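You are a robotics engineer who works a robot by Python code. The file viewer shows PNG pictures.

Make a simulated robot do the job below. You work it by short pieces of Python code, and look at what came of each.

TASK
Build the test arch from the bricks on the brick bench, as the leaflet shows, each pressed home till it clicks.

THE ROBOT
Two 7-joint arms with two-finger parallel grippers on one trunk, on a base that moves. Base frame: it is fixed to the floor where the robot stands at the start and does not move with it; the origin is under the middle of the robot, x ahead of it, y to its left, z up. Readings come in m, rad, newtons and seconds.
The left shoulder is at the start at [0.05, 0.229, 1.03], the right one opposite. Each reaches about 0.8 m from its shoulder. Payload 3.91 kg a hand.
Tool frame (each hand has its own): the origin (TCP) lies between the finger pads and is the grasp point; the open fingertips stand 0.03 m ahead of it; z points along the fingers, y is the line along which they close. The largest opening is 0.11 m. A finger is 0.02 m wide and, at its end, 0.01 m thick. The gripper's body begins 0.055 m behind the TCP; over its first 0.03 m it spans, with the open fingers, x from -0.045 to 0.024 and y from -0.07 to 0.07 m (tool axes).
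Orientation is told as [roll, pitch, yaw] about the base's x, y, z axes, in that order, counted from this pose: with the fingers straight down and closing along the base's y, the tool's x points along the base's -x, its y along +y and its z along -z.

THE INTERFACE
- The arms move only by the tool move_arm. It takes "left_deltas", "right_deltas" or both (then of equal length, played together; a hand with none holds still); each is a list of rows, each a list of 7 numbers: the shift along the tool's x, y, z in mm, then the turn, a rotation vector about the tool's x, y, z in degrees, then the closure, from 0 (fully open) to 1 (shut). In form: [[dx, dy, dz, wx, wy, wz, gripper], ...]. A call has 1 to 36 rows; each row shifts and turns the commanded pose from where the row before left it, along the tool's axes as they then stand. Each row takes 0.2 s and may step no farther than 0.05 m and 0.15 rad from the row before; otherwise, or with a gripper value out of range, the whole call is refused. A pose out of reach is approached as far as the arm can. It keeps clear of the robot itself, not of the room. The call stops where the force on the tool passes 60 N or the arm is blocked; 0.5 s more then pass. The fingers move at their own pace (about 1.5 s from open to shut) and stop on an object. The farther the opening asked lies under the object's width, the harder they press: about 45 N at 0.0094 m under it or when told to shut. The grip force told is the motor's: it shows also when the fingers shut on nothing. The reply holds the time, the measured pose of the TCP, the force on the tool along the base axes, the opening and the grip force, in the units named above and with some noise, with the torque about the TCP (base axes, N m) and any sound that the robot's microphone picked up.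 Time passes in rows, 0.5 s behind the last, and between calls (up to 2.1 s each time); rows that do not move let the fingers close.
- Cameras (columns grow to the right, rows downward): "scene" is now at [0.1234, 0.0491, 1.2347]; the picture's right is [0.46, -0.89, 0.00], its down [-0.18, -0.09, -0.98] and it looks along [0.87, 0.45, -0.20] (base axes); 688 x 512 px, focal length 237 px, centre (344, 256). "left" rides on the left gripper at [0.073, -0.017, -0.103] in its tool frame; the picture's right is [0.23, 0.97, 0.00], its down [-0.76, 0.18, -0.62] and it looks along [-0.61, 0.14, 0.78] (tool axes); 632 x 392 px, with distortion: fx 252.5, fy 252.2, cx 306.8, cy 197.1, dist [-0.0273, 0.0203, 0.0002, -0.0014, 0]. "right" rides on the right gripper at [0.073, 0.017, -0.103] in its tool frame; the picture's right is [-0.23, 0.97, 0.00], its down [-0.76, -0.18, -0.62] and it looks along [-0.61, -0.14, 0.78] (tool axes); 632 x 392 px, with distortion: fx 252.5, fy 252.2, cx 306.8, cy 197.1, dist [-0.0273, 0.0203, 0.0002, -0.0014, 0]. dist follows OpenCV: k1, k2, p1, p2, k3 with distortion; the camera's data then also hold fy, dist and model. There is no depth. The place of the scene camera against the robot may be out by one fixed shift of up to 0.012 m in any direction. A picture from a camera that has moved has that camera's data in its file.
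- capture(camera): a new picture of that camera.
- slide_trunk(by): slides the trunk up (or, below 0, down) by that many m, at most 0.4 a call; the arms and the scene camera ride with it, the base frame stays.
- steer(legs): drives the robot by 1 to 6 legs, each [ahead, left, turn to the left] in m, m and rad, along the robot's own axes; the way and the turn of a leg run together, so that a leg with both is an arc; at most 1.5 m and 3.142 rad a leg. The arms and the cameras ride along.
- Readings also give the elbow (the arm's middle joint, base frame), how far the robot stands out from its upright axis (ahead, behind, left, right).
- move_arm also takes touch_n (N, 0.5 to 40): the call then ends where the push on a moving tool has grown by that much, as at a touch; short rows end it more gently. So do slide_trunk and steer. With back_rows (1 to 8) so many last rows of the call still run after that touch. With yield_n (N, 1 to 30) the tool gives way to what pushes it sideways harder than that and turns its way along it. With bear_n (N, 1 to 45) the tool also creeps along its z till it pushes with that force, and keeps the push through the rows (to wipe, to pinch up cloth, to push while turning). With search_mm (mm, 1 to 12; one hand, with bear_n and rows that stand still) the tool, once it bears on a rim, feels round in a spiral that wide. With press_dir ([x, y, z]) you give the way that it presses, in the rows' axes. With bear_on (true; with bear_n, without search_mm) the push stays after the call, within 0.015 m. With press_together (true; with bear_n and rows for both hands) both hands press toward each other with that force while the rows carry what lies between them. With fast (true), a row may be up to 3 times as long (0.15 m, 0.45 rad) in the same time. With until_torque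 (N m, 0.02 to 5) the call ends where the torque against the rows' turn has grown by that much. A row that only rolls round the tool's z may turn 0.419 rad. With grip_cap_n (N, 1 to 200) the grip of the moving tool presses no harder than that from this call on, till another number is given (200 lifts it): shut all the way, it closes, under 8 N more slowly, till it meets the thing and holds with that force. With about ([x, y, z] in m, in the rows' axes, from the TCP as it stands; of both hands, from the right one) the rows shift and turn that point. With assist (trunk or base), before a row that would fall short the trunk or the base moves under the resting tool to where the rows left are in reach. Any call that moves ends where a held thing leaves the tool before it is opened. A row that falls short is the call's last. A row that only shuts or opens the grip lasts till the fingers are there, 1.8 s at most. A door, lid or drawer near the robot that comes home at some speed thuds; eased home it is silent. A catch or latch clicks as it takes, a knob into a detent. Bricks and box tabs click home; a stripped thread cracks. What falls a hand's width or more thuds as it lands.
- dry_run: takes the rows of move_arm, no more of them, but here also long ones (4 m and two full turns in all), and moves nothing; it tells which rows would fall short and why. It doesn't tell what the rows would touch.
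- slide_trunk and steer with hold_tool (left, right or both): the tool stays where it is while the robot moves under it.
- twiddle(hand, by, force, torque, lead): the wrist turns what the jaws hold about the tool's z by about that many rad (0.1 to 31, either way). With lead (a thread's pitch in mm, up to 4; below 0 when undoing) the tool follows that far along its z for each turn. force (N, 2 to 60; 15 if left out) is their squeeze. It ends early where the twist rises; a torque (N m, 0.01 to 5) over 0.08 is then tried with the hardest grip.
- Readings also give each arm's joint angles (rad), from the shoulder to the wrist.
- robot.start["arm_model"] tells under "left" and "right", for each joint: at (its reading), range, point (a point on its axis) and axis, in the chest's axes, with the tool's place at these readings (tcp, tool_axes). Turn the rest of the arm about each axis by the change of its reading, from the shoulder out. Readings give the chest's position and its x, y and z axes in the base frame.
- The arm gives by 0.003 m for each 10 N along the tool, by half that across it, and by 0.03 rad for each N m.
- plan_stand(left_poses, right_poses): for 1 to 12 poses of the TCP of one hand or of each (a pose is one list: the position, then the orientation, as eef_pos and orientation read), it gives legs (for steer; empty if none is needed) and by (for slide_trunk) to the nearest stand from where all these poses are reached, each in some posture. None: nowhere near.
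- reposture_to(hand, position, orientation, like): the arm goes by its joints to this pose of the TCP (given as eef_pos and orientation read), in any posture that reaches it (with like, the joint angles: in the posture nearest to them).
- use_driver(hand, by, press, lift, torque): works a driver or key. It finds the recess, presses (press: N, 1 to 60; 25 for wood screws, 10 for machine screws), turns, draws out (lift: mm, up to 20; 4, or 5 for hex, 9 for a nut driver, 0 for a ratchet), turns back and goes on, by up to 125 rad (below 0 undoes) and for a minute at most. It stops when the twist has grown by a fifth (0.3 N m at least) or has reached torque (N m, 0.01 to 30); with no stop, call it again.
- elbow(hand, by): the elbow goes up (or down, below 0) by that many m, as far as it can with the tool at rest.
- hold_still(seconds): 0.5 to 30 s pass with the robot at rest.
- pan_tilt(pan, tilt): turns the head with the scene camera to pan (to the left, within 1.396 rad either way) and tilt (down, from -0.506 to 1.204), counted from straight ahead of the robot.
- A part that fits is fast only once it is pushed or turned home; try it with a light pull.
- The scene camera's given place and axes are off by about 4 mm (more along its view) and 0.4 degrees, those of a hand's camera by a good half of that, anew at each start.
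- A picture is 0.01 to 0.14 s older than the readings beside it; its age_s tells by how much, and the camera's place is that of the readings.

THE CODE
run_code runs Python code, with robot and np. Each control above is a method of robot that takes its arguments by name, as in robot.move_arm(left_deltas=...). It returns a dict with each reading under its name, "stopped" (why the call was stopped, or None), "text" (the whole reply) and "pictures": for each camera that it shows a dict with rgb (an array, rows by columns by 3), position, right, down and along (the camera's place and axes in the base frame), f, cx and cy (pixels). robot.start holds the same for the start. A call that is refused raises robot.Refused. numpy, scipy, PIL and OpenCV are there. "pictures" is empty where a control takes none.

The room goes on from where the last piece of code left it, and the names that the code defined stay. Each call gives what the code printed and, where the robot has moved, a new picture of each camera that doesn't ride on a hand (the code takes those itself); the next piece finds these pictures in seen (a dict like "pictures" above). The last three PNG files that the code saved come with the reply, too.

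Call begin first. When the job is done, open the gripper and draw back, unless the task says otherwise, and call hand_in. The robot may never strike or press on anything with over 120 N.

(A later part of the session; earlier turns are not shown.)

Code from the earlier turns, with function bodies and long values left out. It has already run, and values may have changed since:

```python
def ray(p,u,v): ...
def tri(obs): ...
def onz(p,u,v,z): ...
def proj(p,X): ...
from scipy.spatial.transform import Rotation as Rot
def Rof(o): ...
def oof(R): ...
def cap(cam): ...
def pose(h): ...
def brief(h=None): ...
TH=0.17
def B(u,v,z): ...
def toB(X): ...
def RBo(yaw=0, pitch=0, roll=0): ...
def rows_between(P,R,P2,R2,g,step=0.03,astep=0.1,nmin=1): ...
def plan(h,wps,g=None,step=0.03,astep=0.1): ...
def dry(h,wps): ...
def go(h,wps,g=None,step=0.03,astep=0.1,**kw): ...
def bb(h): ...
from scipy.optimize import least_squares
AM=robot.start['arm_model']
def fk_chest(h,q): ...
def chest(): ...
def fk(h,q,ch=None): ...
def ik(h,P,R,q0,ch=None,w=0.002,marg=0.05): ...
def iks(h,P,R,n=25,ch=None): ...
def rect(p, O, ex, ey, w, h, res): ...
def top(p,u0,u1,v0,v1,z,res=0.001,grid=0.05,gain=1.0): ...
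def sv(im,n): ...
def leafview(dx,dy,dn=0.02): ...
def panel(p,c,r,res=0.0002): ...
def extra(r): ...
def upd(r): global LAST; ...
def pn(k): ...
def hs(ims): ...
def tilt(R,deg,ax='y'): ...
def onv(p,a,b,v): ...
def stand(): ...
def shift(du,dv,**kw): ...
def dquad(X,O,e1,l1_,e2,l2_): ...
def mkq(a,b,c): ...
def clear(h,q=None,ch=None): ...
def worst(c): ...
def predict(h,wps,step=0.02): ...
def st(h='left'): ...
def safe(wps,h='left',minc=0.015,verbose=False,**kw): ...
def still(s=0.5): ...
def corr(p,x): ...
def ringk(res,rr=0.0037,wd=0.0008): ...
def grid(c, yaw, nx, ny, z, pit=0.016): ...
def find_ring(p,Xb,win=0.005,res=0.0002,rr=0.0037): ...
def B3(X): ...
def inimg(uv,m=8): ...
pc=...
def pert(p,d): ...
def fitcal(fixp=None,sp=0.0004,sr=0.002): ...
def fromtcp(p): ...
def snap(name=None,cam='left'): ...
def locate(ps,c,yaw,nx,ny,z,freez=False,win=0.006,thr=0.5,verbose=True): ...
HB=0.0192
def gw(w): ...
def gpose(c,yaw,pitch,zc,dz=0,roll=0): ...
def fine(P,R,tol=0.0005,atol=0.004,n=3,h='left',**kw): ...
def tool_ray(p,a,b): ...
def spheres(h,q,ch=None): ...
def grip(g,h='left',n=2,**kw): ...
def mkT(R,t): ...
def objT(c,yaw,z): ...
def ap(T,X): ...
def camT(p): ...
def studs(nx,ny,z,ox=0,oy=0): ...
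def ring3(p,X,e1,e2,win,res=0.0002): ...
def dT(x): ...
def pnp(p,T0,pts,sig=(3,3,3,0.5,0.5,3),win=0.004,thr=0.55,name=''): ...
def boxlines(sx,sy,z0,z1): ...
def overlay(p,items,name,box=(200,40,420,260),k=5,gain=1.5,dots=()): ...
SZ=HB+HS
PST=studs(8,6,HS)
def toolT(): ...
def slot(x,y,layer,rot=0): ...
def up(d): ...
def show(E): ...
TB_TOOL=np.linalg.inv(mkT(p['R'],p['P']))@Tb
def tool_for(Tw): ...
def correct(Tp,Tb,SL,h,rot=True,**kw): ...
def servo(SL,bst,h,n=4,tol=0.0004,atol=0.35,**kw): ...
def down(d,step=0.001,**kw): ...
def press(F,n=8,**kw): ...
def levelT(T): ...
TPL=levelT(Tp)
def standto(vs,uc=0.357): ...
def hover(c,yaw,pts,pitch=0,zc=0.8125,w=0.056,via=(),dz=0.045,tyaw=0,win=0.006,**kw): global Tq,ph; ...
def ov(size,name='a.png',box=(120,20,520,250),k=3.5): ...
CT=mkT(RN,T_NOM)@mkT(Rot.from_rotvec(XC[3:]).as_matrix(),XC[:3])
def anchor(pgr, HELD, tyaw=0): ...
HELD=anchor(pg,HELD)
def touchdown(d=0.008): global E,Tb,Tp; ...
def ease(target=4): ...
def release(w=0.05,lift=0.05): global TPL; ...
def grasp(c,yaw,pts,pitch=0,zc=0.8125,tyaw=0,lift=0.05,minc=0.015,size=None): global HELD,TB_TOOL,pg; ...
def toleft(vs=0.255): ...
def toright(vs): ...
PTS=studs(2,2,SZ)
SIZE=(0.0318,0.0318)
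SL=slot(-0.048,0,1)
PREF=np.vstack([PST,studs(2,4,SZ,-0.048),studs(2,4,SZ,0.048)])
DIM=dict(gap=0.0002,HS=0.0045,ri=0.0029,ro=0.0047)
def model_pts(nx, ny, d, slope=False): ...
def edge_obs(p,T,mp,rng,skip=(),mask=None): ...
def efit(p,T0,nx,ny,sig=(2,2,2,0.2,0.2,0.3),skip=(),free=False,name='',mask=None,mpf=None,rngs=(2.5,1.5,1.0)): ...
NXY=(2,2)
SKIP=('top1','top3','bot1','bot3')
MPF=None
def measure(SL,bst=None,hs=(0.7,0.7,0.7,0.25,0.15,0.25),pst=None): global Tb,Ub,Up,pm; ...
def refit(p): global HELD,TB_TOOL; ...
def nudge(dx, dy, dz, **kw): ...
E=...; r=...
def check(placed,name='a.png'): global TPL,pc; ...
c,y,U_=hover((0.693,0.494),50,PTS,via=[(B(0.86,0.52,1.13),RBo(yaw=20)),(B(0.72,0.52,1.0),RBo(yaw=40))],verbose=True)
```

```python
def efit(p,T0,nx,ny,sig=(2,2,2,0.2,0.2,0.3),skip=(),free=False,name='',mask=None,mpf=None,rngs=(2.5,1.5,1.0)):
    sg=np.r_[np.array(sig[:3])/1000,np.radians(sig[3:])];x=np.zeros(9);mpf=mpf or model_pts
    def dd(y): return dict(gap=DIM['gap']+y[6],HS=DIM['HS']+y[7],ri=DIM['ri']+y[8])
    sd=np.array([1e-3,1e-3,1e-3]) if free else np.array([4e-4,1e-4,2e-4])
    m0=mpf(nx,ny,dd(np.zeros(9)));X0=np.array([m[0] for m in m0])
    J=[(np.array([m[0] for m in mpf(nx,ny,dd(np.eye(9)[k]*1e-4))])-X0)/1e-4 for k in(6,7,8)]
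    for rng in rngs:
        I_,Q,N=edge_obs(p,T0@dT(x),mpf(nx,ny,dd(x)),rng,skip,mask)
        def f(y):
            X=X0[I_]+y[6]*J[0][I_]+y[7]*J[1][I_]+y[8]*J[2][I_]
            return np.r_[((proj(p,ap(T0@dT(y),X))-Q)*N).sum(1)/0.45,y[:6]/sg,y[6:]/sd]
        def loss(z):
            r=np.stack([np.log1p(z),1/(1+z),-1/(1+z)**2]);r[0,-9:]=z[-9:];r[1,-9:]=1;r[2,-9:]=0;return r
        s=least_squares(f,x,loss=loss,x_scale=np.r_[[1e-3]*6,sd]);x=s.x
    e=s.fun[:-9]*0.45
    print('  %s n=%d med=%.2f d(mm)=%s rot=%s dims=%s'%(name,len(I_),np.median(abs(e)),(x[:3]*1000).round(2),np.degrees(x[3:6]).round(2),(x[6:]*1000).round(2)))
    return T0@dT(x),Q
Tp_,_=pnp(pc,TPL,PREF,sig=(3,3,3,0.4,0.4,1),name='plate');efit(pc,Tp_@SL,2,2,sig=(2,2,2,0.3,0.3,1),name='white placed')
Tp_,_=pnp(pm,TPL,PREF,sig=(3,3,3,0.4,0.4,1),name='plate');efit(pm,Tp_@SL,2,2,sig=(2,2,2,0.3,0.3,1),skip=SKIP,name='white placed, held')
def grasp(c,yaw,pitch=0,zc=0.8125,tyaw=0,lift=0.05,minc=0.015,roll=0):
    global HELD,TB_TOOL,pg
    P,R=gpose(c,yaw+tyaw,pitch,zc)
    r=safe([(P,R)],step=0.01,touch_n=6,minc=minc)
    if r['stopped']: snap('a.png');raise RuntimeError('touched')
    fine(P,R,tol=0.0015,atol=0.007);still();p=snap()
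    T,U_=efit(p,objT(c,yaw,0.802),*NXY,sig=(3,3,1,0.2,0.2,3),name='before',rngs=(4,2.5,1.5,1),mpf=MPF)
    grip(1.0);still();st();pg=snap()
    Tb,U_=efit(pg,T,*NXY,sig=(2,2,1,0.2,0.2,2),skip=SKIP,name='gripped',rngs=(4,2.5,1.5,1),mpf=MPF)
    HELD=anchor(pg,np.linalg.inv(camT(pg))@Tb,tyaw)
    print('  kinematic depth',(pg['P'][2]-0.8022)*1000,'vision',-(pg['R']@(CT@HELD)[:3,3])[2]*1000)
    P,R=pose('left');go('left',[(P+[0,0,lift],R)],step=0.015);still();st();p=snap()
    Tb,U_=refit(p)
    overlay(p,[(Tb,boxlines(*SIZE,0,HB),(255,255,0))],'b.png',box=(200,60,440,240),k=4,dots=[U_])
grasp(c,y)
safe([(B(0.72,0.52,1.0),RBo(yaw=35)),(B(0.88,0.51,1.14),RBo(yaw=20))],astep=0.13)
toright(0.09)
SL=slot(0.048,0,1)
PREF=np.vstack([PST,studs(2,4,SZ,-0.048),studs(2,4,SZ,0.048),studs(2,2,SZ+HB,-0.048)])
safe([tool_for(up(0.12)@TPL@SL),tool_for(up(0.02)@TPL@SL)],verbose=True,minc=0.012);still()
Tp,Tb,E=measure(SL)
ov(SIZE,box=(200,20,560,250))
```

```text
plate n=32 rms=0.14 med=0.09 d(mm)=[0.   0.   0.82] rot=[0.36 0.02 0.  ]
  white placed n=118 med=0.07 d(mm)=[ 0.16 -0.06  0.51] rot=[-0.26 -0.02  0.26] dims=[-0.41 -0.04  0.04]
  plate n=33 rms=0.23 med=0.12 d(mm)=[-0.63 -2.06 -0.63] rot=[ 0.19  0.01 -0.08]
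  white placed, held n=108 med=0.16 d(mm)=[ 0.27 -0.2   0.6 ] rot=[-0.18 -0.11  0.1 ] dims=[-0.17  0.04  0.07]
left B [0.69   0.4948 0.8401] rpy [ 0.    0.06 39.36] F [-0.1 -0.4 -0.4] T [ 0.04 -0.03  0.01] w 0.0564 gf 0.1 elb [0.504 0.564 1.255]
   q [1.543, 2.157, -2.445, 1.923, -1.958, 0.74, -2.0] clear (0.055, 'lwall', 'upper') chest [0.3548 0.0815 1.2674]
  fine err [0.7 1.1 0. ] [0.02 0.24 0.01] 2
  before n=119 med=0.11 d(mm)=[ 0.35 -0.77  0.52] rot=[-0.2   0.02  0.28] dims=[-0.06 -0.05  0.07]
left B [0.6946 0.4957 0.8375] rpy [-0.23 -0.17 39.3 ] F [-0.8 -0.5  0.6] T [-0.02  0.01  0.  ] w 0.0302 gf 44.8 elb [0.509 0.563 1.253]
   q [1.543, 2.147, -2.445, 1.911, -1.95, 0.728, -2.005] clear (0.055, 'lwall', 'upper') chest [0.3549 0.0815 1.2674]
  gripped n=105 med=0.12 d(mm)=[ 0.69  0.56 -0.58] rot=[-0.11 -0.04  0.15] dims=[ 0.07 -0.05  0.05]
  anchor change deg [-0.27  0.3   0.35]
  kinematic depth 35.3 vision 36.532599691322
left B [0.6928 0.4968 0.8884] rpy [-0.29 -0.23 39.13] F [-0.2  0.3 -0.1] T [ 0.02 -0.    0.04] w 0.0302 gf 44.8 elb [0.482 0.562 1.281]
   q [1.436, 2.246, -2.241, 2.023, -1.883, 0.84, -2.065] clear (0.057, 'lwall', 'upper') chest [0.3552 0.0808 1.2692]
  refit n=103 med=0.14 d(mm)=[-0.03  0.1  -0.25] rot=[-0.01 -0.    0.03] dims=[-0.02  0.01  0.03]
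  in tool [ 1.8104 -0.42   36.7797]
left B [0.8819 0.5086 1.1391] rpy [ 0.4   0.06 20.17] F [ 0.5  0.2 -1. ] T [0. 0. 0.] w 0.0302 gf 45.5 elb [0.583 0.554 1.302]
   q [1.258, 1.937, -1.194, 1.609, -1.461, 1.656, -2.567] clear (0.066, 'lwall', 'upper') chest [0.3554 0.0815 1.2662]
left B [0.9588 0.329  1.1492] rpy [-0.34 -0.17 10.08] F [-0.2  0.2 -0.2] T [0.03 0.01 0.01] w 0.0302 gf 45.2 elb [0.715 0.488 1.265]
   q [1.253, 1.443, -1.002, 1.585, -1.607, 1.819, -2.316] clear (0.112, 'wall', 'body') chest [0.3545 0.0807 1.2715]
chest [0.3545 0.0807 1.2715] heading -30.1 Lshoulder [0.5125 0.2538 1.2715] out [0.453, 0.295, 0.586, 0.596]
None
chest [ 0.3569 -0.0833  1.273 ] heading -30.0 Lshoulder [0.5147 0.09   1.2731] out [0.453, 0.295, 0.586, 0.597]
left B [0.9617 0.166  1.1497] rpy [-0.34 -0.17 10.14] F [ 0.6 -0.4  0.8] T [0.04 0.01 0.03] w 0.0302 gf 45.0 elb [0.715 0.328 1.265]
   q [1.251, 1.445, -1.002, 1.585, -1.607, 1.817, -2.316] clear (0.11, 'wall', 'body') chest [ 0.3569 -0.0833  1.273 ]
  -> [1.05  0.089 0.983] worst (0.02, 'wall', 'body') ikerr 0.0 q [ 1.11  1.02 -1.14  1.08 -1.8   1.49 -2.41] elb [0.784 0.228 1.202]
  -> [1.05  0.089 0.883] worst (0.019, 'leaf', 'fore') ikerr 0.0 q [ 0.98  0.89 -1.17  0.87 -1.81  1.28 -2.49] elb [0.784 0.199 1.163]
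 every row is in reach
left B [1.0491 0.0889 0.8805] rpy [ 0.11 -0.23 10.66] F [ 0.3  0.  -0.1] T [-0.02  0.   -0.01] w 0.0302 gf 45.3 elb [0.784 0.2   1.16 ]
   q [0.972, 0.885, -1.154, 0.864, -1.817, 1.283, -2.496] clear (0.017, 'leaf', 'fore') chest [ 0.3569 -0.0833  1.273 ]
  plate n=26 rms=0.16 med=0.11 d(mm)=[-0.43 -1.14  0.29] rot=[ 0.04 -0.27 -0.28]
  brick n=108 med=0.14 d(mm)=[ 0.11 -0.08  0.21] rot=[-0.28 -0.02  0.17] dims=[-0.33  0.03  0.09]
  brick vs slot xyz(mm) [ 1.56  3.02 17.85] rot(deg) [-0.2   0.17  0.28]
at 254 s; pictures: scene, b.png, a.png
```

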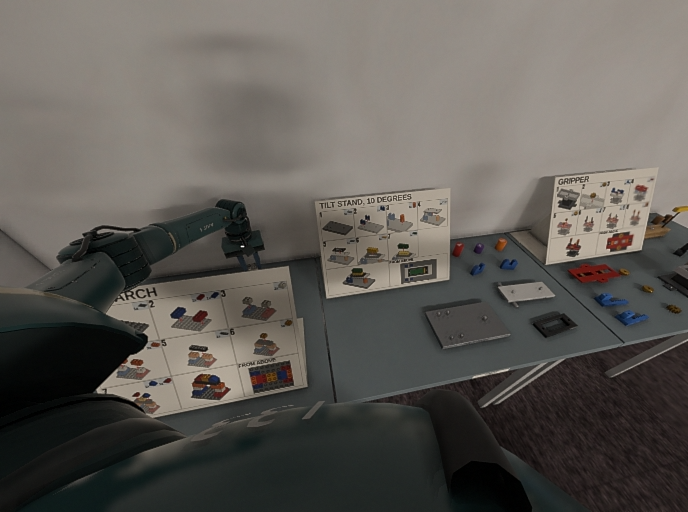

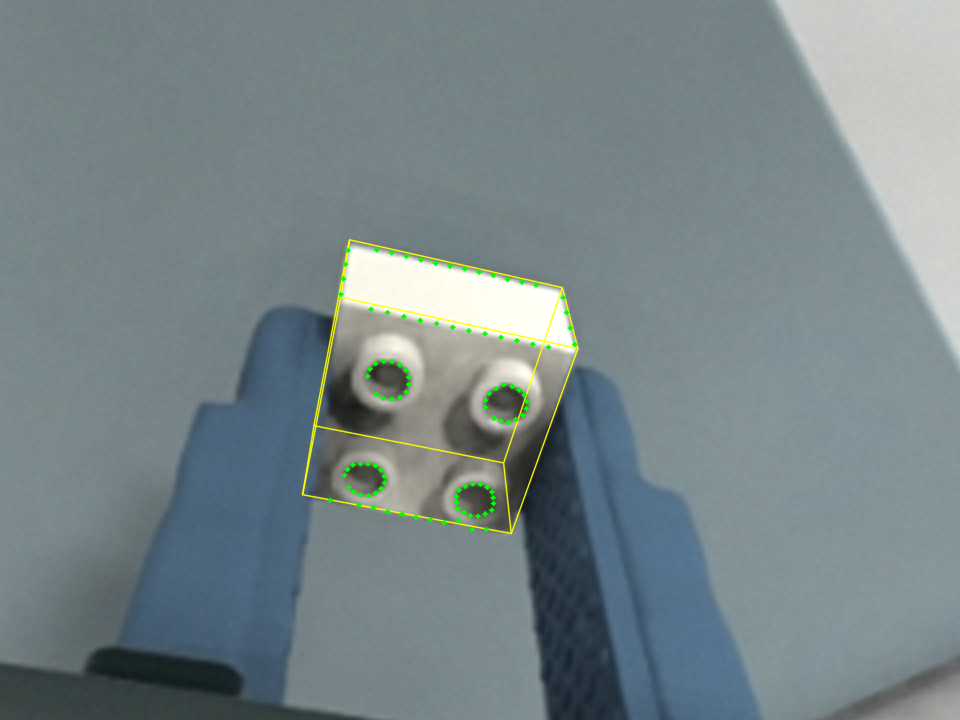

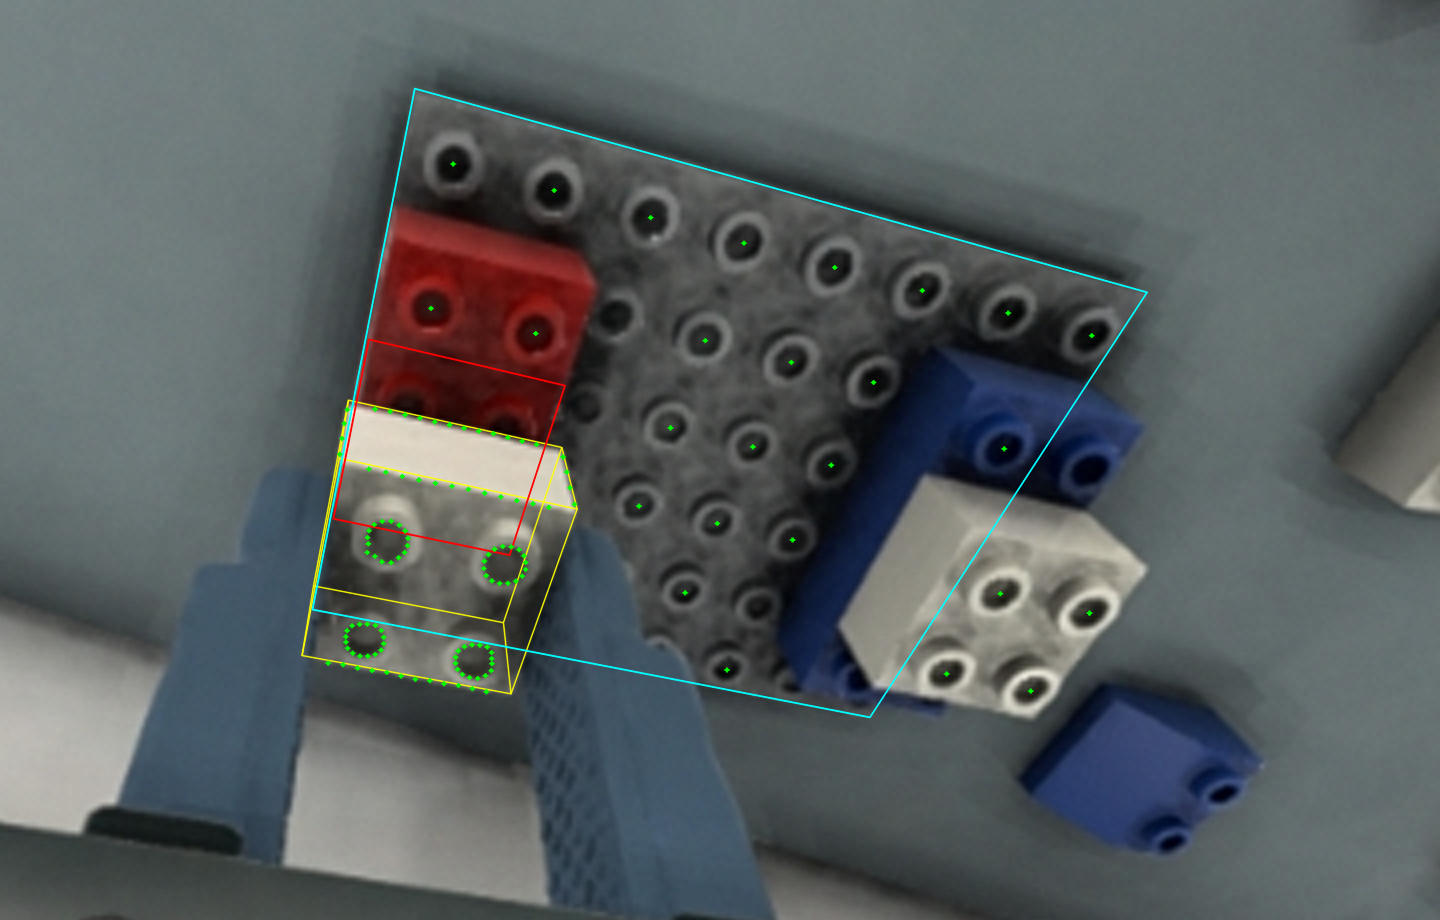

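```python
def elbow_up(by=0.04):
    upd(robot.elbow(hand='left',by=by));st()
def approach(bias=(0.0002,-0.0002),hs=(0.012,0.0085,0.0062)):
    global Tp,Tb,E
    still();Tp,Tb,E=measure(SL)
    SB=SL@mkT(np.eye(3),[bias[0],bias[1],0])
    for i,h in enumerate(hs):
        if E[2,3]<h+0.001: continue
        if i==0: correct(Tp,Tb,SB,h,step=0.003)
        else: nudge(-0.7*(E[0,3]-bias[0]),-0.7*(E[1,3]-bias[1]),h-E[2,3],step=0.002)
        still();Tp,Tb,E=measure(SL)
    e=E[:2,3]-bias
    if np.abs(e).max()>0.0016: print('too far off');return False
    nudge(-0.6*e[0],-0.6*e[1],0.0045-E[2,3],step=0.001,touch_n=5)
    if not LAST['stopped']: down(0.006,touch_n=5)
    still();Tp,Tb,E=measure(SL);st();return True
def seat(F=25):
    global Tp,Tb,E
    r=press(10,n=5);Tp,Tb,E=measure(SL)
    if 'click' in r['text']: return True
    if E[2,3]<0.0041:
        r=press(F,n=9);Tp,Tb,E=measure(SL);return 'click' in r['text']
    print('not entered');return False
elbow_up()
if approach(): print(seat())
```

```text
left B [1.0506 0.0894 0.8809] rpy [ 0.   -0.23 10.66] F [ 0.1  0.3 -0.6] T [-0.02  0.02 -0.02] w 0.0302 gf 45.0 elb [0.8   0.195 1.199]
   q [1.215, 0.906, -1.688, 0.859, -1.478, 1.122, -2.485] clear (0.019, 'wall', 'body') chest [ 0.3581 -0.0832  1.2735]
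  plate n=26 rms=0.16 med=0.11 d(mm)=[-0.46 -1.19  0.31] rot=[ 0.07 -0.25 -0.3 ]
  brick n=108 med=0.14 d(mm)=[ 0.12 -0.08  0.19] rot=[-0.28 -0.02  0.15] dims=[-0.32  0.03  0.09]
  brick vs slot xyz(mm) [ 1.57  3.14 17.9 ] rot(deg) [-0.27  0.16  0.29]
  plate n=26 rms=0.16 med=0.11 d(mm)=[-0.   -1.64  0.72] rot=[ 0.17  0.09 -0.2 ]
  brick n=108 med=0.15 d(mm)=[ 0.11 -0.06  0.11] rot=[-0.31 -0.03  0.17] dims=[-0.34  0.02  0.07]
  brick vs slot xyz(mm) [-0.31 -1.05 12.28] rot(deg) [-0.35 -0.1   0.31]
  plate n=26 rms=0.18 med=0.12 d(mm)=[-0.63 -2.64  1.24] rot=[ 0.16 -0.07 -0.25]
  brick n=108 med=0.14 d(mm)=[ 0.1  -0.04  0.09] rot=[-0.3  -0.02  0.16] dims=[-0.32  0.03  0.08]
  brick vs slot xyz(mm) [-1.17 -0.64  8.6 ] rot(deg) [-0.26  0.07  0.32]
  plate n=27 rms=0.15 med=0.10 d(mm)=[-1.23 -2.39  1.64] rot=[ 0.19 -0.06 -0.31]
  brick n=108 med=0.13 d(mm)=[ 0.1  -0.05  0.1 ] rot=[-0.3  -0.02  0.17] dims=[-0.33  0.02  0.08]
  brick vs slot xyz(mm) [ 1.19 -0.43  6.45] rot(deg) [-0.35  0.1   0.33]
  >> stopped in row 7 (left hand): the force on the tool changed by as much as was asked; the commanded pose now lies on the row's line, as far along as the tool got
STOP stopped in row 7 (left hand): the force on the tool changed by as much as was asked; the commanded pose now lies on the row's line, as far along as the tool got
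  plate n=26 rms=0.18 med=0.12 d(mm)=[ 0.09 -2.24  0.28] rot=[ 0.12  0.12 -0.2 ]
  brick n=108 med=0.15 d(mm)=[ 0.11 -0.01  0.14] rot=[-0.23 -0.02  0.19] dims=[-0.39 -0.01  0.09]
  brick vs slot xyz(mm) [-0.03 -0.05  3.33] rot(deg) [-0.2  -0.07  0.17]
left B [1.0469 0.0897 0.8667] rpy [ 0.   -0.23 10.66] F [-0.1 -0.2 -0.2] T [-0.03 -0.   -0.02] w 0.0302 gf 44.6 elb [0.799 0.189 1.191]
   q [1.182, 0.892, -1.682, 0.841, -1.477, 1.094, -2.491] clear (0.023, 'wall', 'body') chest [ 0.3581 -0.0832  1.2735]
left B [1.0475 0.0891 0.8635] rpy [-0.11 -0.52 10.71] F [-1.1  1.5  8.9] T [ 0.01 -0.   -0.02] w 0.0302 gf 45.3 elb [0.796 0.192 1.191]
   q [1.175, 0.885, -1.681, 0.829, -1.475, 1.087, -2.496] clear (0.024, 'wall', 'body') chest [ 0.3564 -0.0829  1.2745]
  plate n=26 rms=0.19 med=0.12 d(mm)=[-0.48 -3.48 -0.33] rot=[ 0.11  0.11 -0.18]
  brick n=108 med=0.13 d(mm)=[0.06 0.02 0.  ] rot=[-0.27 -0.01  0.13] dims=[-0.24  0.04  0.07]
  brick vs slot xyz(mm) [ 0.   -0.01  1.02] rot(deg) [-0.09 -0.21  0.18]
  >> heard: click
left B [1.0467 0.0896 0.8652] rpy [-0.06 -0.29 10.71] F [-3.6  2.5 25.3] T [ 0.04  0.34 -0.1 ] w 0.0302 gf 45.2 elb [0.797 0.188 1.186]
   q [1.166, 0.869, -1.674, 0.796, -1.464, 1.093, -2.517] clear (0.023, 'wall', 'body') chest [ 0.3544 -0.0844  1.2732]
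  plate n=26 rms=0.22 med=0.15 d(mm)=[ 0.41 -2.16  1.25] rot=[ 0.07  0.21 -0.03]
  brick n=108 med=0.13 d(mm)=[ 0.03  0.04 -0.  ] rot=[-0.25 -0.01  0.08] dims=[-0.24  0.02  0.08]
  brick vs slot xyz(mm) [0.02 0.1  0.18] rot(deg) [-0.29 -0.33  0.17]
True
at 266 s; pictures: scene
```

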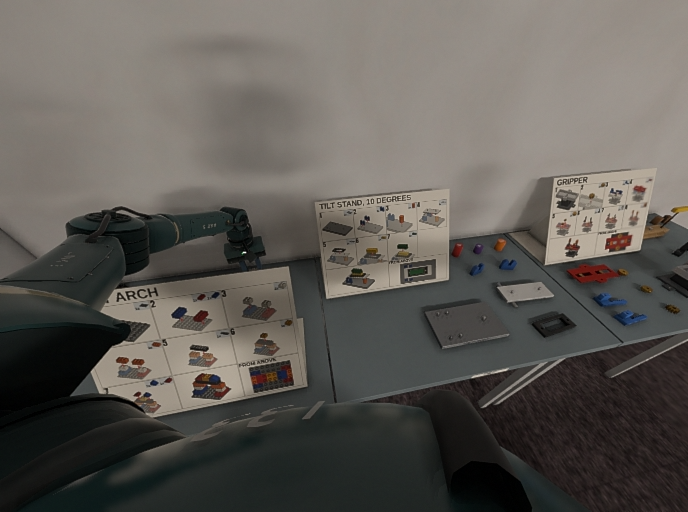

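```python
release()
check([('white',SL,(2,2))],'c.png')
def chest_for(vs):
    c,Rc=chest();sh=toB(c+Rc@np.array([0.05,0.229,0]));return c+B(0,vs-sh[1],0),Rc
def scan(P,R,vs):
    ch=chest_for(vs);out=[]
    for q3 in(-1.2,-1.6,-2.0,-2.3,-2.45):
        rg=np.array(AM['left']['range'])
        def f(q):
            p,r,_=fk('left',q,ch);return np.r_[p-P,0.2*Rot.from_matrix(r@R.T).as_rotvec(),0.05*(q[2]-q3)]
        yaw=np.arctan2(-toB(R[:,0])[1],-toB(R[:,0])[0])
        s=least_squares(f,[1.4,1,q3,1.2,-1.4,1,np.clip(-2.4+yaw,-2.9,2.9)],bounds=(rg[:,0]+0.03,rg[:,1]-0.03))
        w=worst(clear('left',s.x,ch));out.append('%.2f:%.3f %s%s'%(s.x[2],w[0],w[1][:4]+'/'+w[2],'' if np.linalg.norm(s.fun[:6])<0.001 else ' X'))
    print(vs,' | '.join(out))
for nm,(c_,yaw_,pit_) in {'oA len':((0.922,0.005),75.3,0),'oA wid0':((0.922,0.005),-14.7,0),'oA wid15':((0.922,0.005),-14.7,15),'oA wid22':((0.922,0.005),-14.7,22)}.items():
    print(nm)
    for vs in(0.0,0.09,0.18): scan(*gpose(c_,yaw_,pit_,0.8125),vs)
```

```text
F [-3.5  2.4 26.1] pos [1.0467 0.0896 0.8652]
  F [ 2.5 -1.   7.4] pos [1.0465 0.09   0.8642]
  F [-0.1 -1.   5.8] pos [1.0465 0.09   0.8642]
left B [1.0459 0.0914 0.9078] rpy [-0.11 -0.4  10.37] F [-0.3  0.6  0.8] T [-0.02  0.03  0.02] w 0.0501 gf 0.1 elb [0.794 0.213 1.214]
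   q [1.26, 0.977, -1.672, 0.977, -1.515, 1.169, -2.438] clear (0.024, 'wall', 'body') chest [ 0.358  -0.0831  1.2738]
  plate n=27 rms=0.16 med=0.10 d(mm)=[-0.43 -2.32  0.16] rot=[0.32 0.18 0.06]
  white n=132 med=0.10 d(mm)=[-0.03 -0.15  0.74] rot=[-0.34 -0.06  0.27] dims=[-0.39 -0.04  0.01]
  plate now [1.0369 0.1358 0.8075] 10.85722357305147
oA len
0.0 -1.20:-0.027 leaf/fore | -1.60:-0.012 leaf/fore | -2.00:-0.001 leaf/fore | -2.30:0.008 leaf/fore | -2.45:0.013 leaf/fore
0.09 -1.20:-0.034 leaf/fore | -1.60:-0.012 leaf/fore | -2.00:0.006 leaf/fore | -2.30:0.016 leaf/fore | -2.45:0.016 rib/finger
0.18 -1.20:-0.042 leaf/fore | -1.60:-0.012 leaf/fore | -2.00:0.009 leaf/fore | -2.30:0.016 rib/finger | -2.45:0.016 rib/finger
oA wid0
0.0 -1.20:-0.027 leaf/fore | -1.60:-0.012 leaf/fore | -2.00:-0.001 leaf/fore | -2.30:0.008 leaf/fore | -2.45:0.013 leaf/fore
0.09 -1.20:-0.034 leaf/fore | -1.60:-0.012 leaf/fore | -2.00:0.006 leaf/fore | -2.30:0.014 rib/cam | -2.45:0.014 rib/cam
0.18 -1.20:-0.042 leaf/fore | -1.60:-0.012 leaf/fore | -2.00:0.009 leaf/fore | -2.30:0.014 rib/cam | -2.45:0.014 rib/cam
oA wid15
0.0 -1.20:-0.020 leaf/fore | -1.60:0.002 leaf/fore | -2.00:0.020 leaf/fore | -2.30:0.033 leaf/fore | -2.45:0.039 leaf/fore
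0.09 -1.20:-0.027 leaf/fore | -1.60:0.002 leaf/fore | -2.00:0.024 leaf/fore | -2.30:0.037 leaf/fore | -2.45:0.039 rib/finger
0.18 -1.20:-0.031 leaf/fore | -1.60:-0.002 leaf/fore | -2.00:0.021 leaf/fore | -2.30:0.034 leaf/fore | -2.45:0.038 leaf/fore
oA wid22
0.0 -1.20:-0.021 leaf/fore | -1.60:0.003 leaf/fore | -2.00:0.023 leaf/fore | -2.30:0.037 leaf/fore | -2.45:0.040 rib/finger
0.09 -1.20:-0.026 leaf/fore | -1.60:0.001 leaf/fore | -2.00:0.024 leaf/fore | -2.30:0.037 leaf/fore | -2.45:0.040 rib/finger
0.18 -1.20:-0.030 leaf/fore | -1.60:-0.005 leaf/fore | -2.00:0.015 leaf/fore | -2.30:0.026 leaf/fore | -2.45:0.030 leaf/fore
at 273 s; pictures: scene, c.png
```

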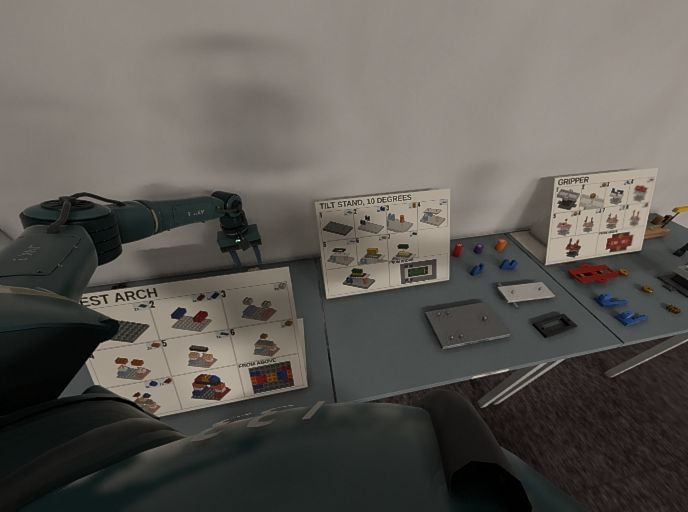

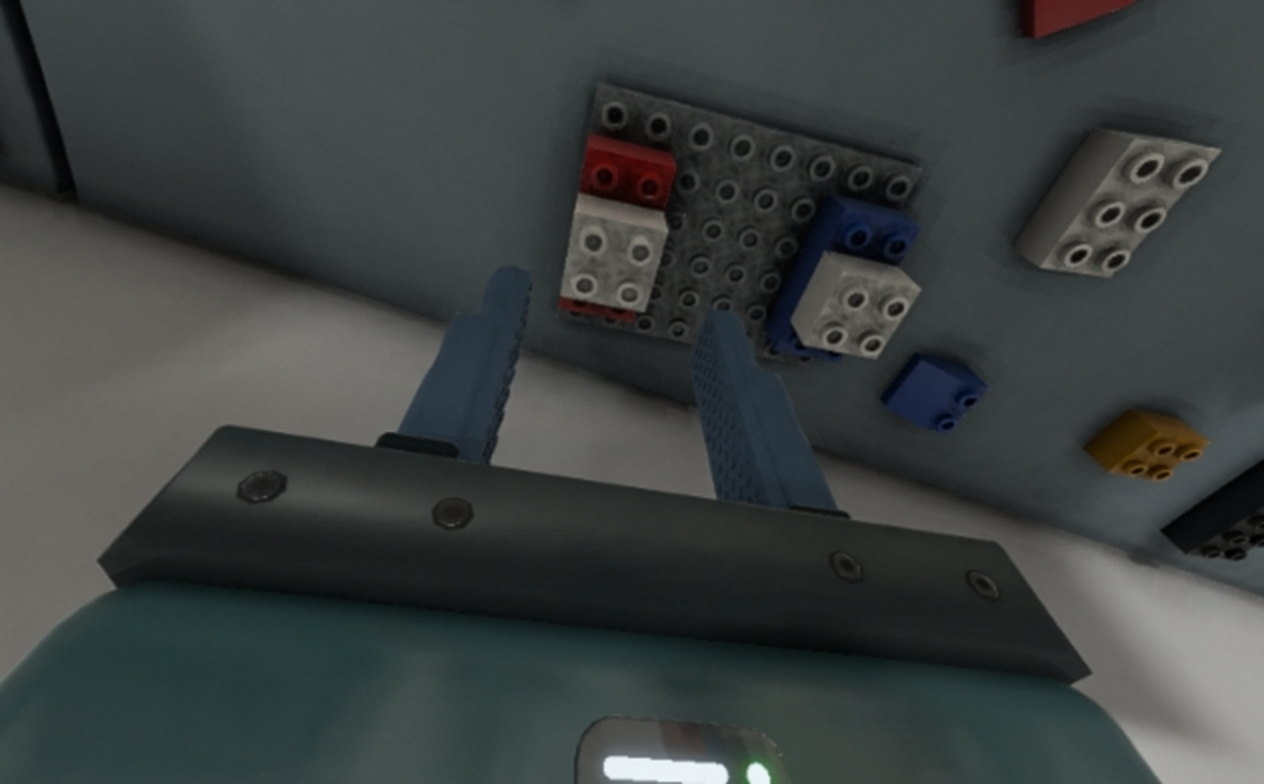

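```python
def offs(c,yaw,oy): return np.array(c[:2])+oy*np.array([np.cos(np.radians(yaw)),np.sin(np.radians(yaw))])
def look(c,yaw,name='a.png'):
    global ph,Tq
    still();ph=snap()
    Tq,Q=efit(ph,objT(c,yaw,0.802),*NXY,sig=(4,4,1,0.2,0.2,5),name='loose',rngs=(5,4,2.5,1.5,1),mpf=MPF)
    c2=toB(Tq[:3,3]);y2=np.degrees(np.arctan2(Tq[1,0],Tq[0,0])-TH)+90;y2=yaw+(y2-yaw+180)%360-180
    print('  brick at',c2,round(y2,2))
    overlay(ph,[(Tq,boxlines(*SIZE,0,HB),(255,255,0))],name,box=(150,0,480,240),k=3,dots=[Q])
    return c2[:2],y2
def grasp(c,yaw,pitch=0,zc=0.8125,tyaw=0,lift=0.05,minc=0.015,oy=0):
    global HELD,TB_TOOL,pg
    P,R=gpose(offs(c,yaw,oy),yaw+tyaw,pitch,zc)
    r=safe([(P,R)],step=0.01,touch_n=6,minc=minc)
    if r['stopped']: snap('a.png');raise RuntimeError('touched')
    fine(P,R,tol=0.0015,atol=0.007,touch_n=6);still();p=snap()
    T,U_=efit(p,objT(c,yaw,0.802),*NXY,sig=(3,3,1,0.2,0.2,3),name='before',rngs=(4,2.5,1.5,1),mpf=MPF)
    grip(1.0);still();st();pg=snap()
    Tb,U_=efit(pg,T,*NXY,sig=(2,2,1,0.2,0.2,2),skip=SKIP,name='gripped',rngs=(4,2.5,1.5,1),mpf=MPF)
    HELD=anchor(pg,np.linalg.inv(camT(pg))@Tb,tyaw)
    print('  kinematic depth',(pg['P'][2]-0.8022)*1000,'vision',-(pg['R']@(CT@HELD)[:3,3])[2]*1000)
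    P,R=pose('left');go('left',[(P+[0,0,lift],R)],step=0.015);still();st();p=snap()
    Tb,U_=refit(p)
    overlay(p,[(Tb,boxlines(*SIZE,0,HB),(255,255,0))],'b.png',box=(200,60,440,240),k=4,dots=[U_])
PREF=np.vstack([PST,studs(2,4,SZ,-0.048),studs(2,4,SZ,0.048),studs(2,2,SZ+HB,-0.048),studs(2,2,SZ+HB,0.048)])
NXY=(2,3);SIZE=(0.0318,0.0478)
safe([(B(1.0,0.04,0.96),RBo(yaw=0,pitch=5))],g=gw(0.056))
elbow_up(0.05)
c,y=np.array([0.922,0.005]),-14.7
predict('left',[gpose(offs(c,y,0.008),y,15,0.8135,0.045),gpose(offs(c,y,0.008),y,15,0.8135)])
```

```text
left B [0.9999 0.0394 0.9623] rpy [-0.06  4.76  0.06] F [-0.4  0.6  0.1] T [ 0.    0.01 -0.01] w 0.0563 gf 0.0 elb [0.795 0.223 1.233]
   q [1.365, 1.025, -1.66, 1.253, -1.531, 1.347, -2.395] clear (0.064, 'wall', 'fore') chest [ 0.3578 -0.0829  1.2738]
left B [0.9997 0.0393 0.9626] rpy [0.06 4.93 0.17] F [-1.  -0.7  0.1] T [-0.03  0.01 -0.01] w 0.0563 gf 0.0 elb [0.803 0.206 1.285]
   q [1.693, 0.955, -2.206, 1.253, -1.25, 1.155, -2.431] clear (0.064, 'wall', 'fore') chest [ 0.3579 -0.0829  1.274 ]
  -> [0.936 0.001 0.883] worst (0.049, 'leaf', 'cam') ikerr 0.0 q [ 1.5   0.81 -2.2   1.23 -1.19  1.13 -2.6 ] elb [0.817 0.163 1.246]
  -> [0.936 0.001 0.838] worst (0.036, 'leaf', 'fore') ikerr 0.0 q [ 1.38  0.74 -2.19  1.1  -1.17  1.07 -2.66] elb [0.816 0.145 1.216]
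at 275 s; pictures: scene
```

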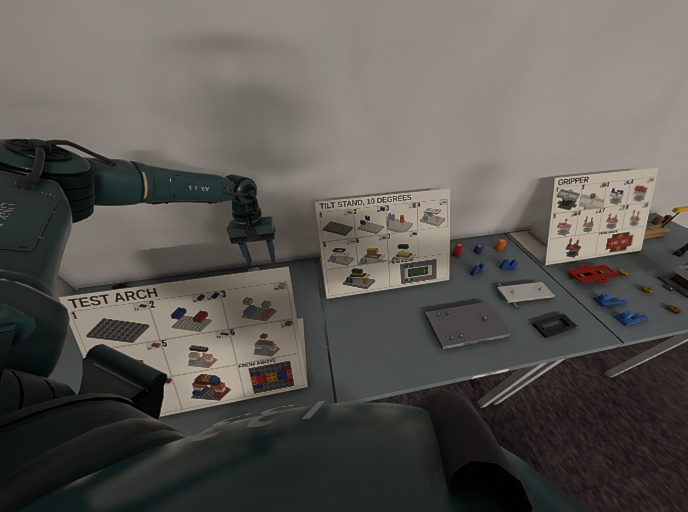

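```python
safe([gpose(offs(c,y,0.008),y,15,0.8135,0.035)])
c,y=look(c,y)
```

```text
left B [0.9364 0.0014 0.8707] rpy [ -0.06  14.95 -14.78] F [ 0.7  0.6 -0.3] T [0.05 0.02 0.05] w 0.0563 gf 0.0 elb [0.817 0.157 1.233]
   q [1.456, 0.799, -2.173, 1.196, -1.203, 1.126, -2.613] clear (0.054, 'leaf', 'fore') chest [ 0.3579 -0.083   1.2736]
  loose n=126 med=0.07 d(mm)=[-0.24  0.53  0.13] rot=[-0.02  0.04 -0.2 ] dims=[-0.57 -0.01 -0.01]
  brick at [0.9226 0.0051 0.8021] -14.9
at 277 s; pictures: scene, a.png
```

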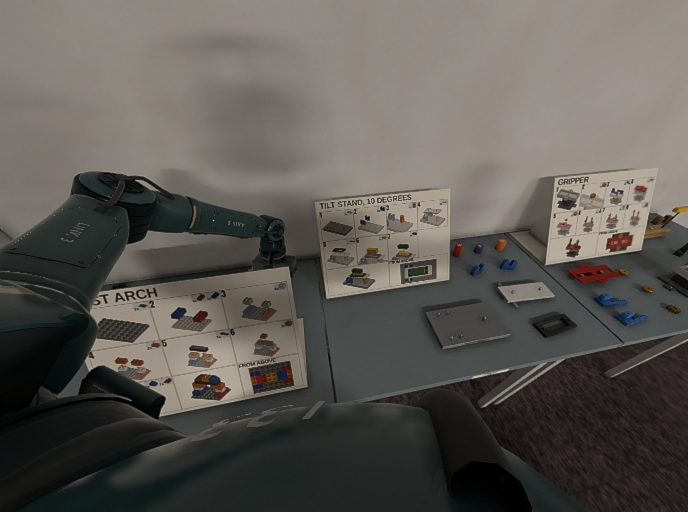

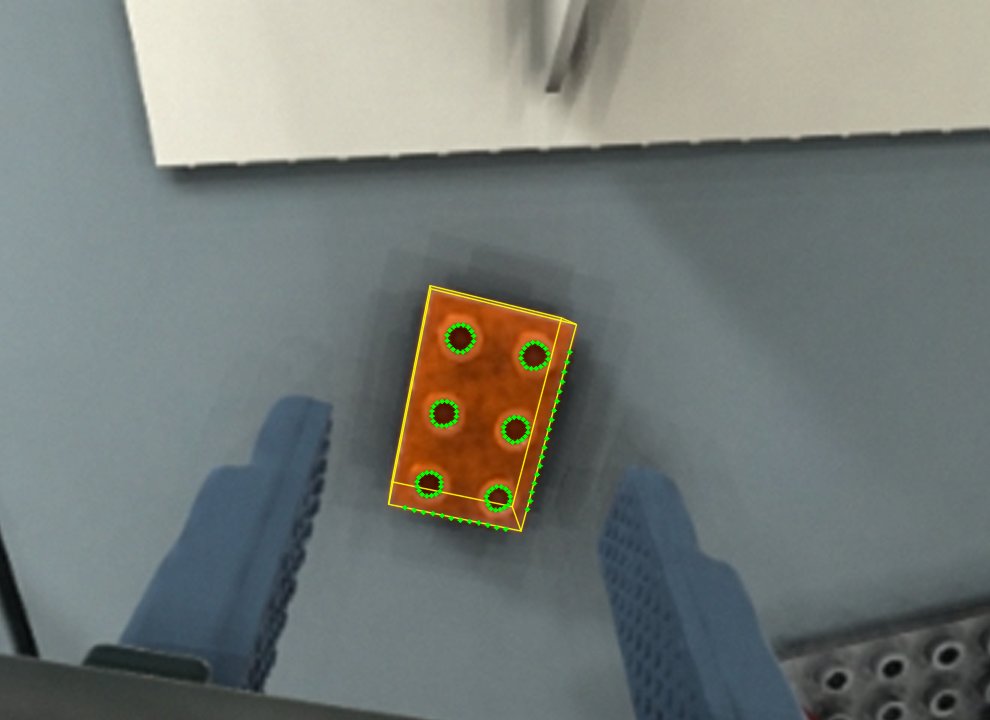

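```python
grasp(c,y,pitch=15,zc=0.8135,oy=0.008)
SL=slot(-0.040,0,2,90)
safe([gpose((0.98,0.04),0,15,0.93),gpose((0.99,0.08),55,15,0.94),tool_for(up(0.06)@TPL@SL),tool_for(up(0.02)@TPL@SL)],verbose=True,astep=0.12);still()
Tp,Tb,E=measure(SL)
ov(SIZE,box=(140,0,500,230))
```

```text
left B [0.9365 0.0007 0.8379] rpy [ -0.06  14.95 -14.78] F [0.1 0.7 0.2] T [-0.03  0.01  0.  ] w 0.0563 gf 0.0 elb [0.815 0.147 1.213]
   q [1.363, 0.749, -2.154, 1.094, -1.189, 1.086, -2.656] clear (0.035, 'leaf', 'fore') chest [ 0.358  -0.0831  1.2736]
  fine err [-0.  -0.7  0.3] [-0.07 -0.03  0.13] 0
  before n=126 med=0.11 d(mm)=[ 0.55 -1.4  -1.03] rot=[-0.07  0.07 -0.02] dims=[-0.38 -0.    0.07]
left B [0.9366 0.0007 0.8382] rpy [ -0.06  14.95 -14.78] F [-0.9 -0.7  1.1] T [ 0.02 -0.04  0.  ] w 0.0304 gf 45.2 elb [0.815 0.147 1.213]
   q [1.365, 0.75, -2.154, 1.096, -1.189, 1.084, -2.655] clear (0.035, 'leaf', 'fore') chest [ 0.3579 -0.083   1.2736]
  gripped n=108 med=0.12 d(mm)=[ 0.94  0.11 -0.52] rot=[0.03 0.   0.14] dims=[-0.06 -0.    0.04]
  anchor change deg [-0.2   0.21 -0.09]
  kinematic depth 35.99999999999992 vision 36.799948208632706
left B [0.938  0.0017 0.8889] rpy [ -0.06  14.95 -14.78] F [-0.6 -0.4 -0.3] T [0.01 0.02 0.  ] w 0.0304 gf 45.1 elb [0.814 0.168 1.244]
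   q [1.489, 0.827, -2.152, 1.234, -1.223, 1.164, -2.592] clear (0.047, 'leaf', 'cam') chest [ 0.3579 -0.083   1.2736]
  refit n=108 med=0.10 d(mm)=[-0.08  0.06 -0.04] rot=[-0.    0.   -0.03] dims=[0.38 0.02 0.09]
  in tool [ 5.5412 -0.3431 39.6165]
  -> [0.986 0.04  0.954] worst (0.044, 'wall', 'fore') ikerr 0.0 q [ 1.59  0.91 -2.12  1.11 -1.14  1.32 -2.54] elb [0.81  0.19  1.268]
  -> [0.994 0.085 0.964] worst (0.044, 'wall', 'body') ikerr 0.0 q [ 1.66  1.13 -2.16  1.22 -1.05  1.14 -1.75] elb [0.781 0.252 1.276]
  -> [1.026 0.19  0.943] worst (0.037, 'wall', 'body') ikerr 0.0 q [ 1.62  1.27 -2.21  1.09 -0.97  0.97 -1.28] elb [0.756 0.288 1.267]
  -> [1.026 0.19  0.903] worst (0.037, 'wall', 'body') ikerr 0.0 q [ 1.47  1.2  -2.19  1.   -0.86  0.89 -1.36] elb [0.767 0.272 1.25 ]
 every row is in reach
left B [1.0252 0.1883 0.9017] rpy [  0.23  14.84 100.38] F [-0.2  0.4 -0.1] T [ 0.05 -0.03 -0.04] w 0.0304 gf 44.7 elb [0.763 0.274 1.246]
   q [1.435, 1.208, -2.115, 0.998, -0.904, 0.913, -1.347] clear (0.038, 'wall', 'body') chest [ 0.357  -0.084   1.2733]
  plate n=19 rms=0.10 med=0.06 d(mm)=[-0.23  0.02  0.24] rot=[-0.17 -0.14 -0.04]
  brick n=107 med=0.12 d(mm)=[-0.01 -0.    0.2 ] rot=[-0.04  0.01 -0.03] dims=[0.47 0.02 0.12]
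  brick vs slot xyz(mm) [-2.38 -2.24 20.14] rot(deg) [ 0.21  0.06 -0.5 ]
at 287 s; pictures: scene, b.png, a.png
```

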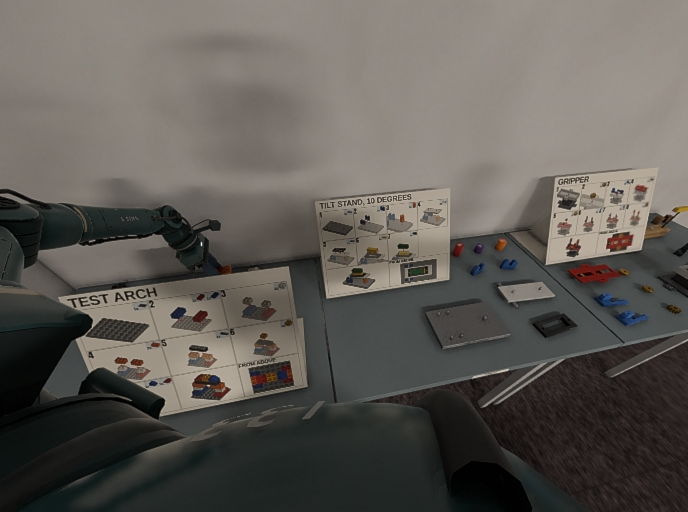

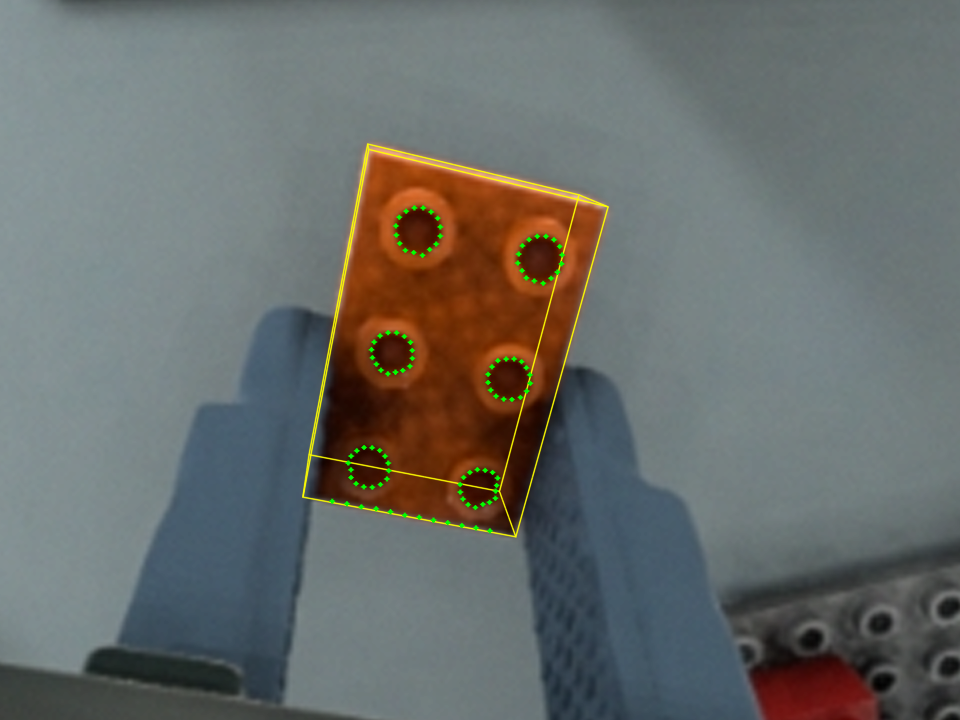

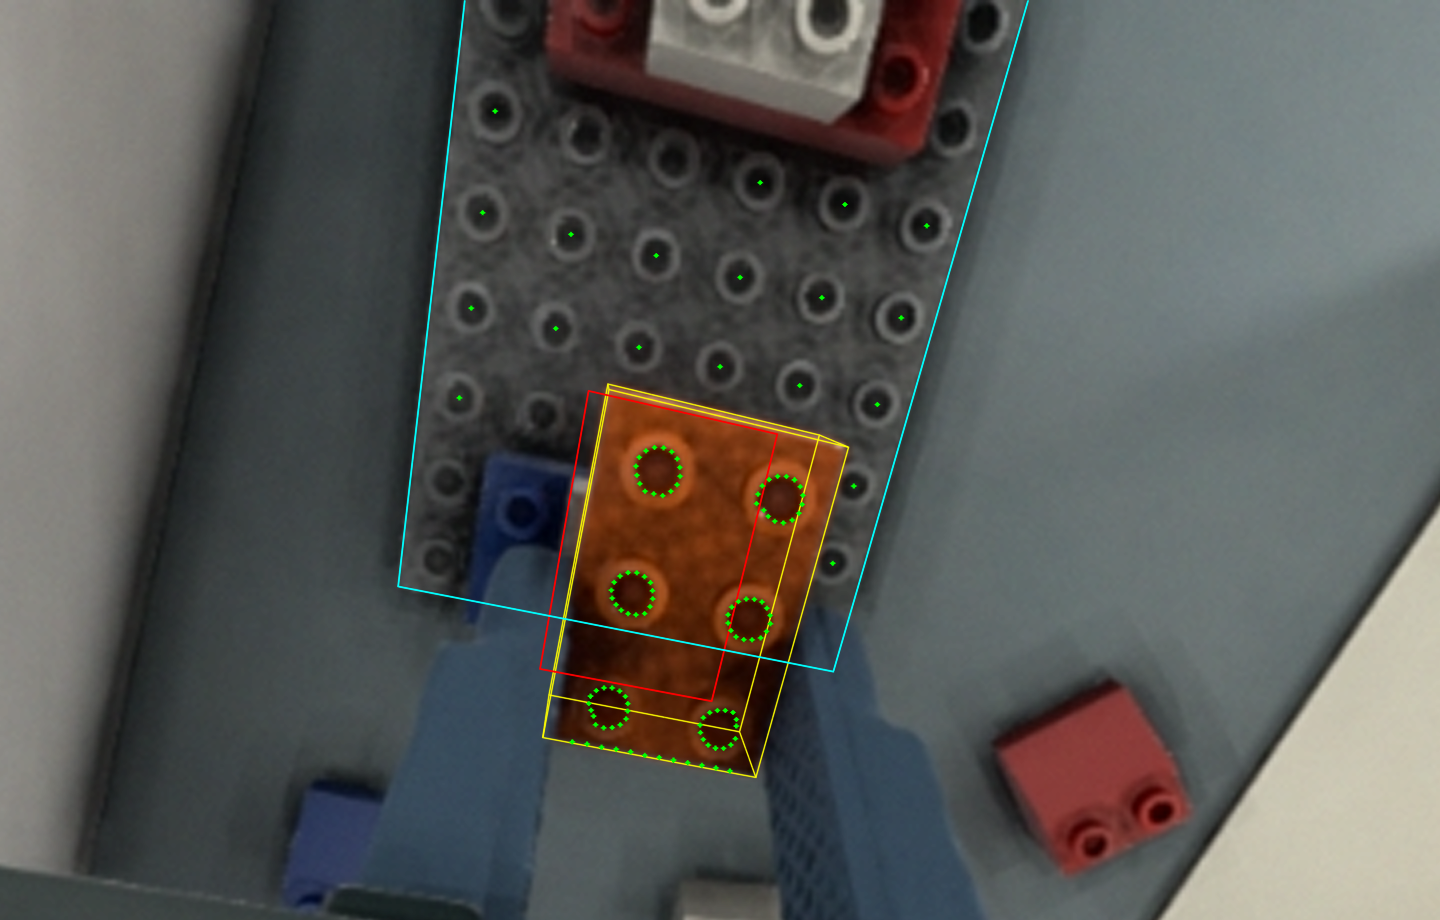

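```python
def nudge(dx,dy,dz,**kw): # in slot axes, m
    P,R=pose('left');return go('left',[(P+(TPL@SL)[:3,:3]@np.array([dx,dy,dz]),R)],**kw)
if approach(bias=(0,0)): print(seat())
```

```text
plate n=18 rms=0.10 med=0.05 d(mm)=[-0.26  0.09  0.31] rot=[-0.13 -0.1  -0.06]
  brick n=107 med=0.12 d(mm)=[ 0.   -0.    0.23] rot=[-0.05  0.   -0.04] dims=[0.49 0.02 0.13]
  brick vs slot xyz(mm) [-2.26 -2.19 20.17] rot(deg) [ 0.16  0.08 -0.49]
  plate n=19 rms=0.11 med=0.06 d(mm)=[-0.72  0.05  1.36] rot=[-0.06  0.3   0.07]
  brick n=107 med=0.13 d(mm)=[0.   0.01 0.21] rot=[-0.05  0.   -0.04] dims=[0.52 0.03 0.13]
  brick vs slot xyz(mm) [ 0.36 -0.75 10.44] rot(deg) [-0.23  0.13 -0.01]
  plate n=20 rms=0.12 med=0.08 d(mm)=[-1.11  1.07  1.85] rot=[-0.38  0.37  0.01]
  brick n=106 med=0.12 d(mm)=[-0.01  0.01  0.22] rot=[-0.04 -0.   -0.01] dims=[0.5  0.02 0.13]
  brick vs slot xyz(mm) [-0.36  0.82  8.59] rot(deg) [-0.28 -0.23  0.02]
  plate n=19 rms=0.13 med=0.07 d(mm)=[-0.71  1.68  0.2 ] rot=[-0.16  0.22  0.09]
  brick n=106 med=0.12 d(mm)=[-0.   -0.    0.23] rot=[-0.05 -0.    0.01] dims=[0.5  0.02 0.13]
  brick vs slot xyz(mm) [0.34 0.4  7.23] rot(deg) [-0.04  0.05 -0.  ]
  >> stopped in row 6 (left hand): the force on the tool changed by as much as was asked; the commanded pose now lies on the row's line, as far along as the tool got
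STOP stopped in row 6 (left hand): the force on the tool changed by as much as was asked; the commanded pose now lies on the row's line, as far along as the tool got
  plate n=19 rms=0.13 med=0.10 d(mm)=[-2.01 -0.59  1.19] rot=[-0.42  0.33  0.07]
  brick n=106 med=0.12 d(mm)=[-0.01  0.01  0.25] rot=[-0.04  0.    0.02] dims=[0.51 0.02 0.14]
  brick vs slot xyz(mm) [-0.25  0.    2.73] rot(deg) [-0.24 -0.19  0.08]
left B [1.0269 0.1913 0.8867] rpy [  0.23  14.84 100.9 ] F [ 0.3 -0.6  0.5] T [-0.04  0.02  0.02] w 0.0304 gf 44.9 elb [0.764 0.265 1.236]
   q [1.365, 1.175, -2.093, 0.939, -0.853, 0.894, -1.388] clear (0.037, 'wall', 'body') chest [ 0.357  -0.084   1.2732]
left B [1.0269 0.1915 0.8863] rpy [  0.    15.18 101.07] F [-0.9  1.  10. ] T [-0.04  0.1  -0.06] w 0.0304 gf 44.9 elb [0.769 0.266 1.234]
   q [1.353, 1.173, -2.084, 0.927, -0.841, 0.892, -1.4] clear (0.037, 'wall', 'body') chest [ 0.3557 -0.0829  1.2721]
  plate n=19 rms=0.12 med=0.08 d(mm)=[-1.47  1.05  0.32] rot=[-0.09  0.34  0.01]
  brick n=106 med=0.11 d(mm)=[-0.01 -0.    0.26] rot=[-0.04  0.01  0.01] dims=[0.51 0.02 0.14]
  brick vs slot xyz(mm) [ 0.15 -0.03  2.16] rot(deg) [-0.63 -0.07  0.14]
  >> heard: click
left B [1.0265 0.1916 0.8836] rpy [ -0.11  15.18 101.24] F [-5.1  0.3 23.8] T [ 0.1   0.18 -0.07] w 0.0304 gf 45.2 elb [0.772 0.264 1.229]
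   q [1.333, 1.159, -2.075, 0.902, -0.827, 0.892, -1.414] clear (0.036, 'wall', 'body') chest [ 0.3544 -0.0838  1.2732]
  plate n=21 rms=0.21 med=0.08 d(mm)=[-1.54  1.15  0.94] rot=[-0.16  0.68  0.02]
  brick n=106 med=0.13 d(mm)=[-0.02 -0.    0.25] rot=[-0.03  0.01  0.02] dims=[0.49 0.02 0.13]
  brick vs slot xyz(mm) [ 0.11  0.15 -0.78] rot(deg) [-0.91 -0.13  0.25]
True
at 298 s; pictures: scene
```

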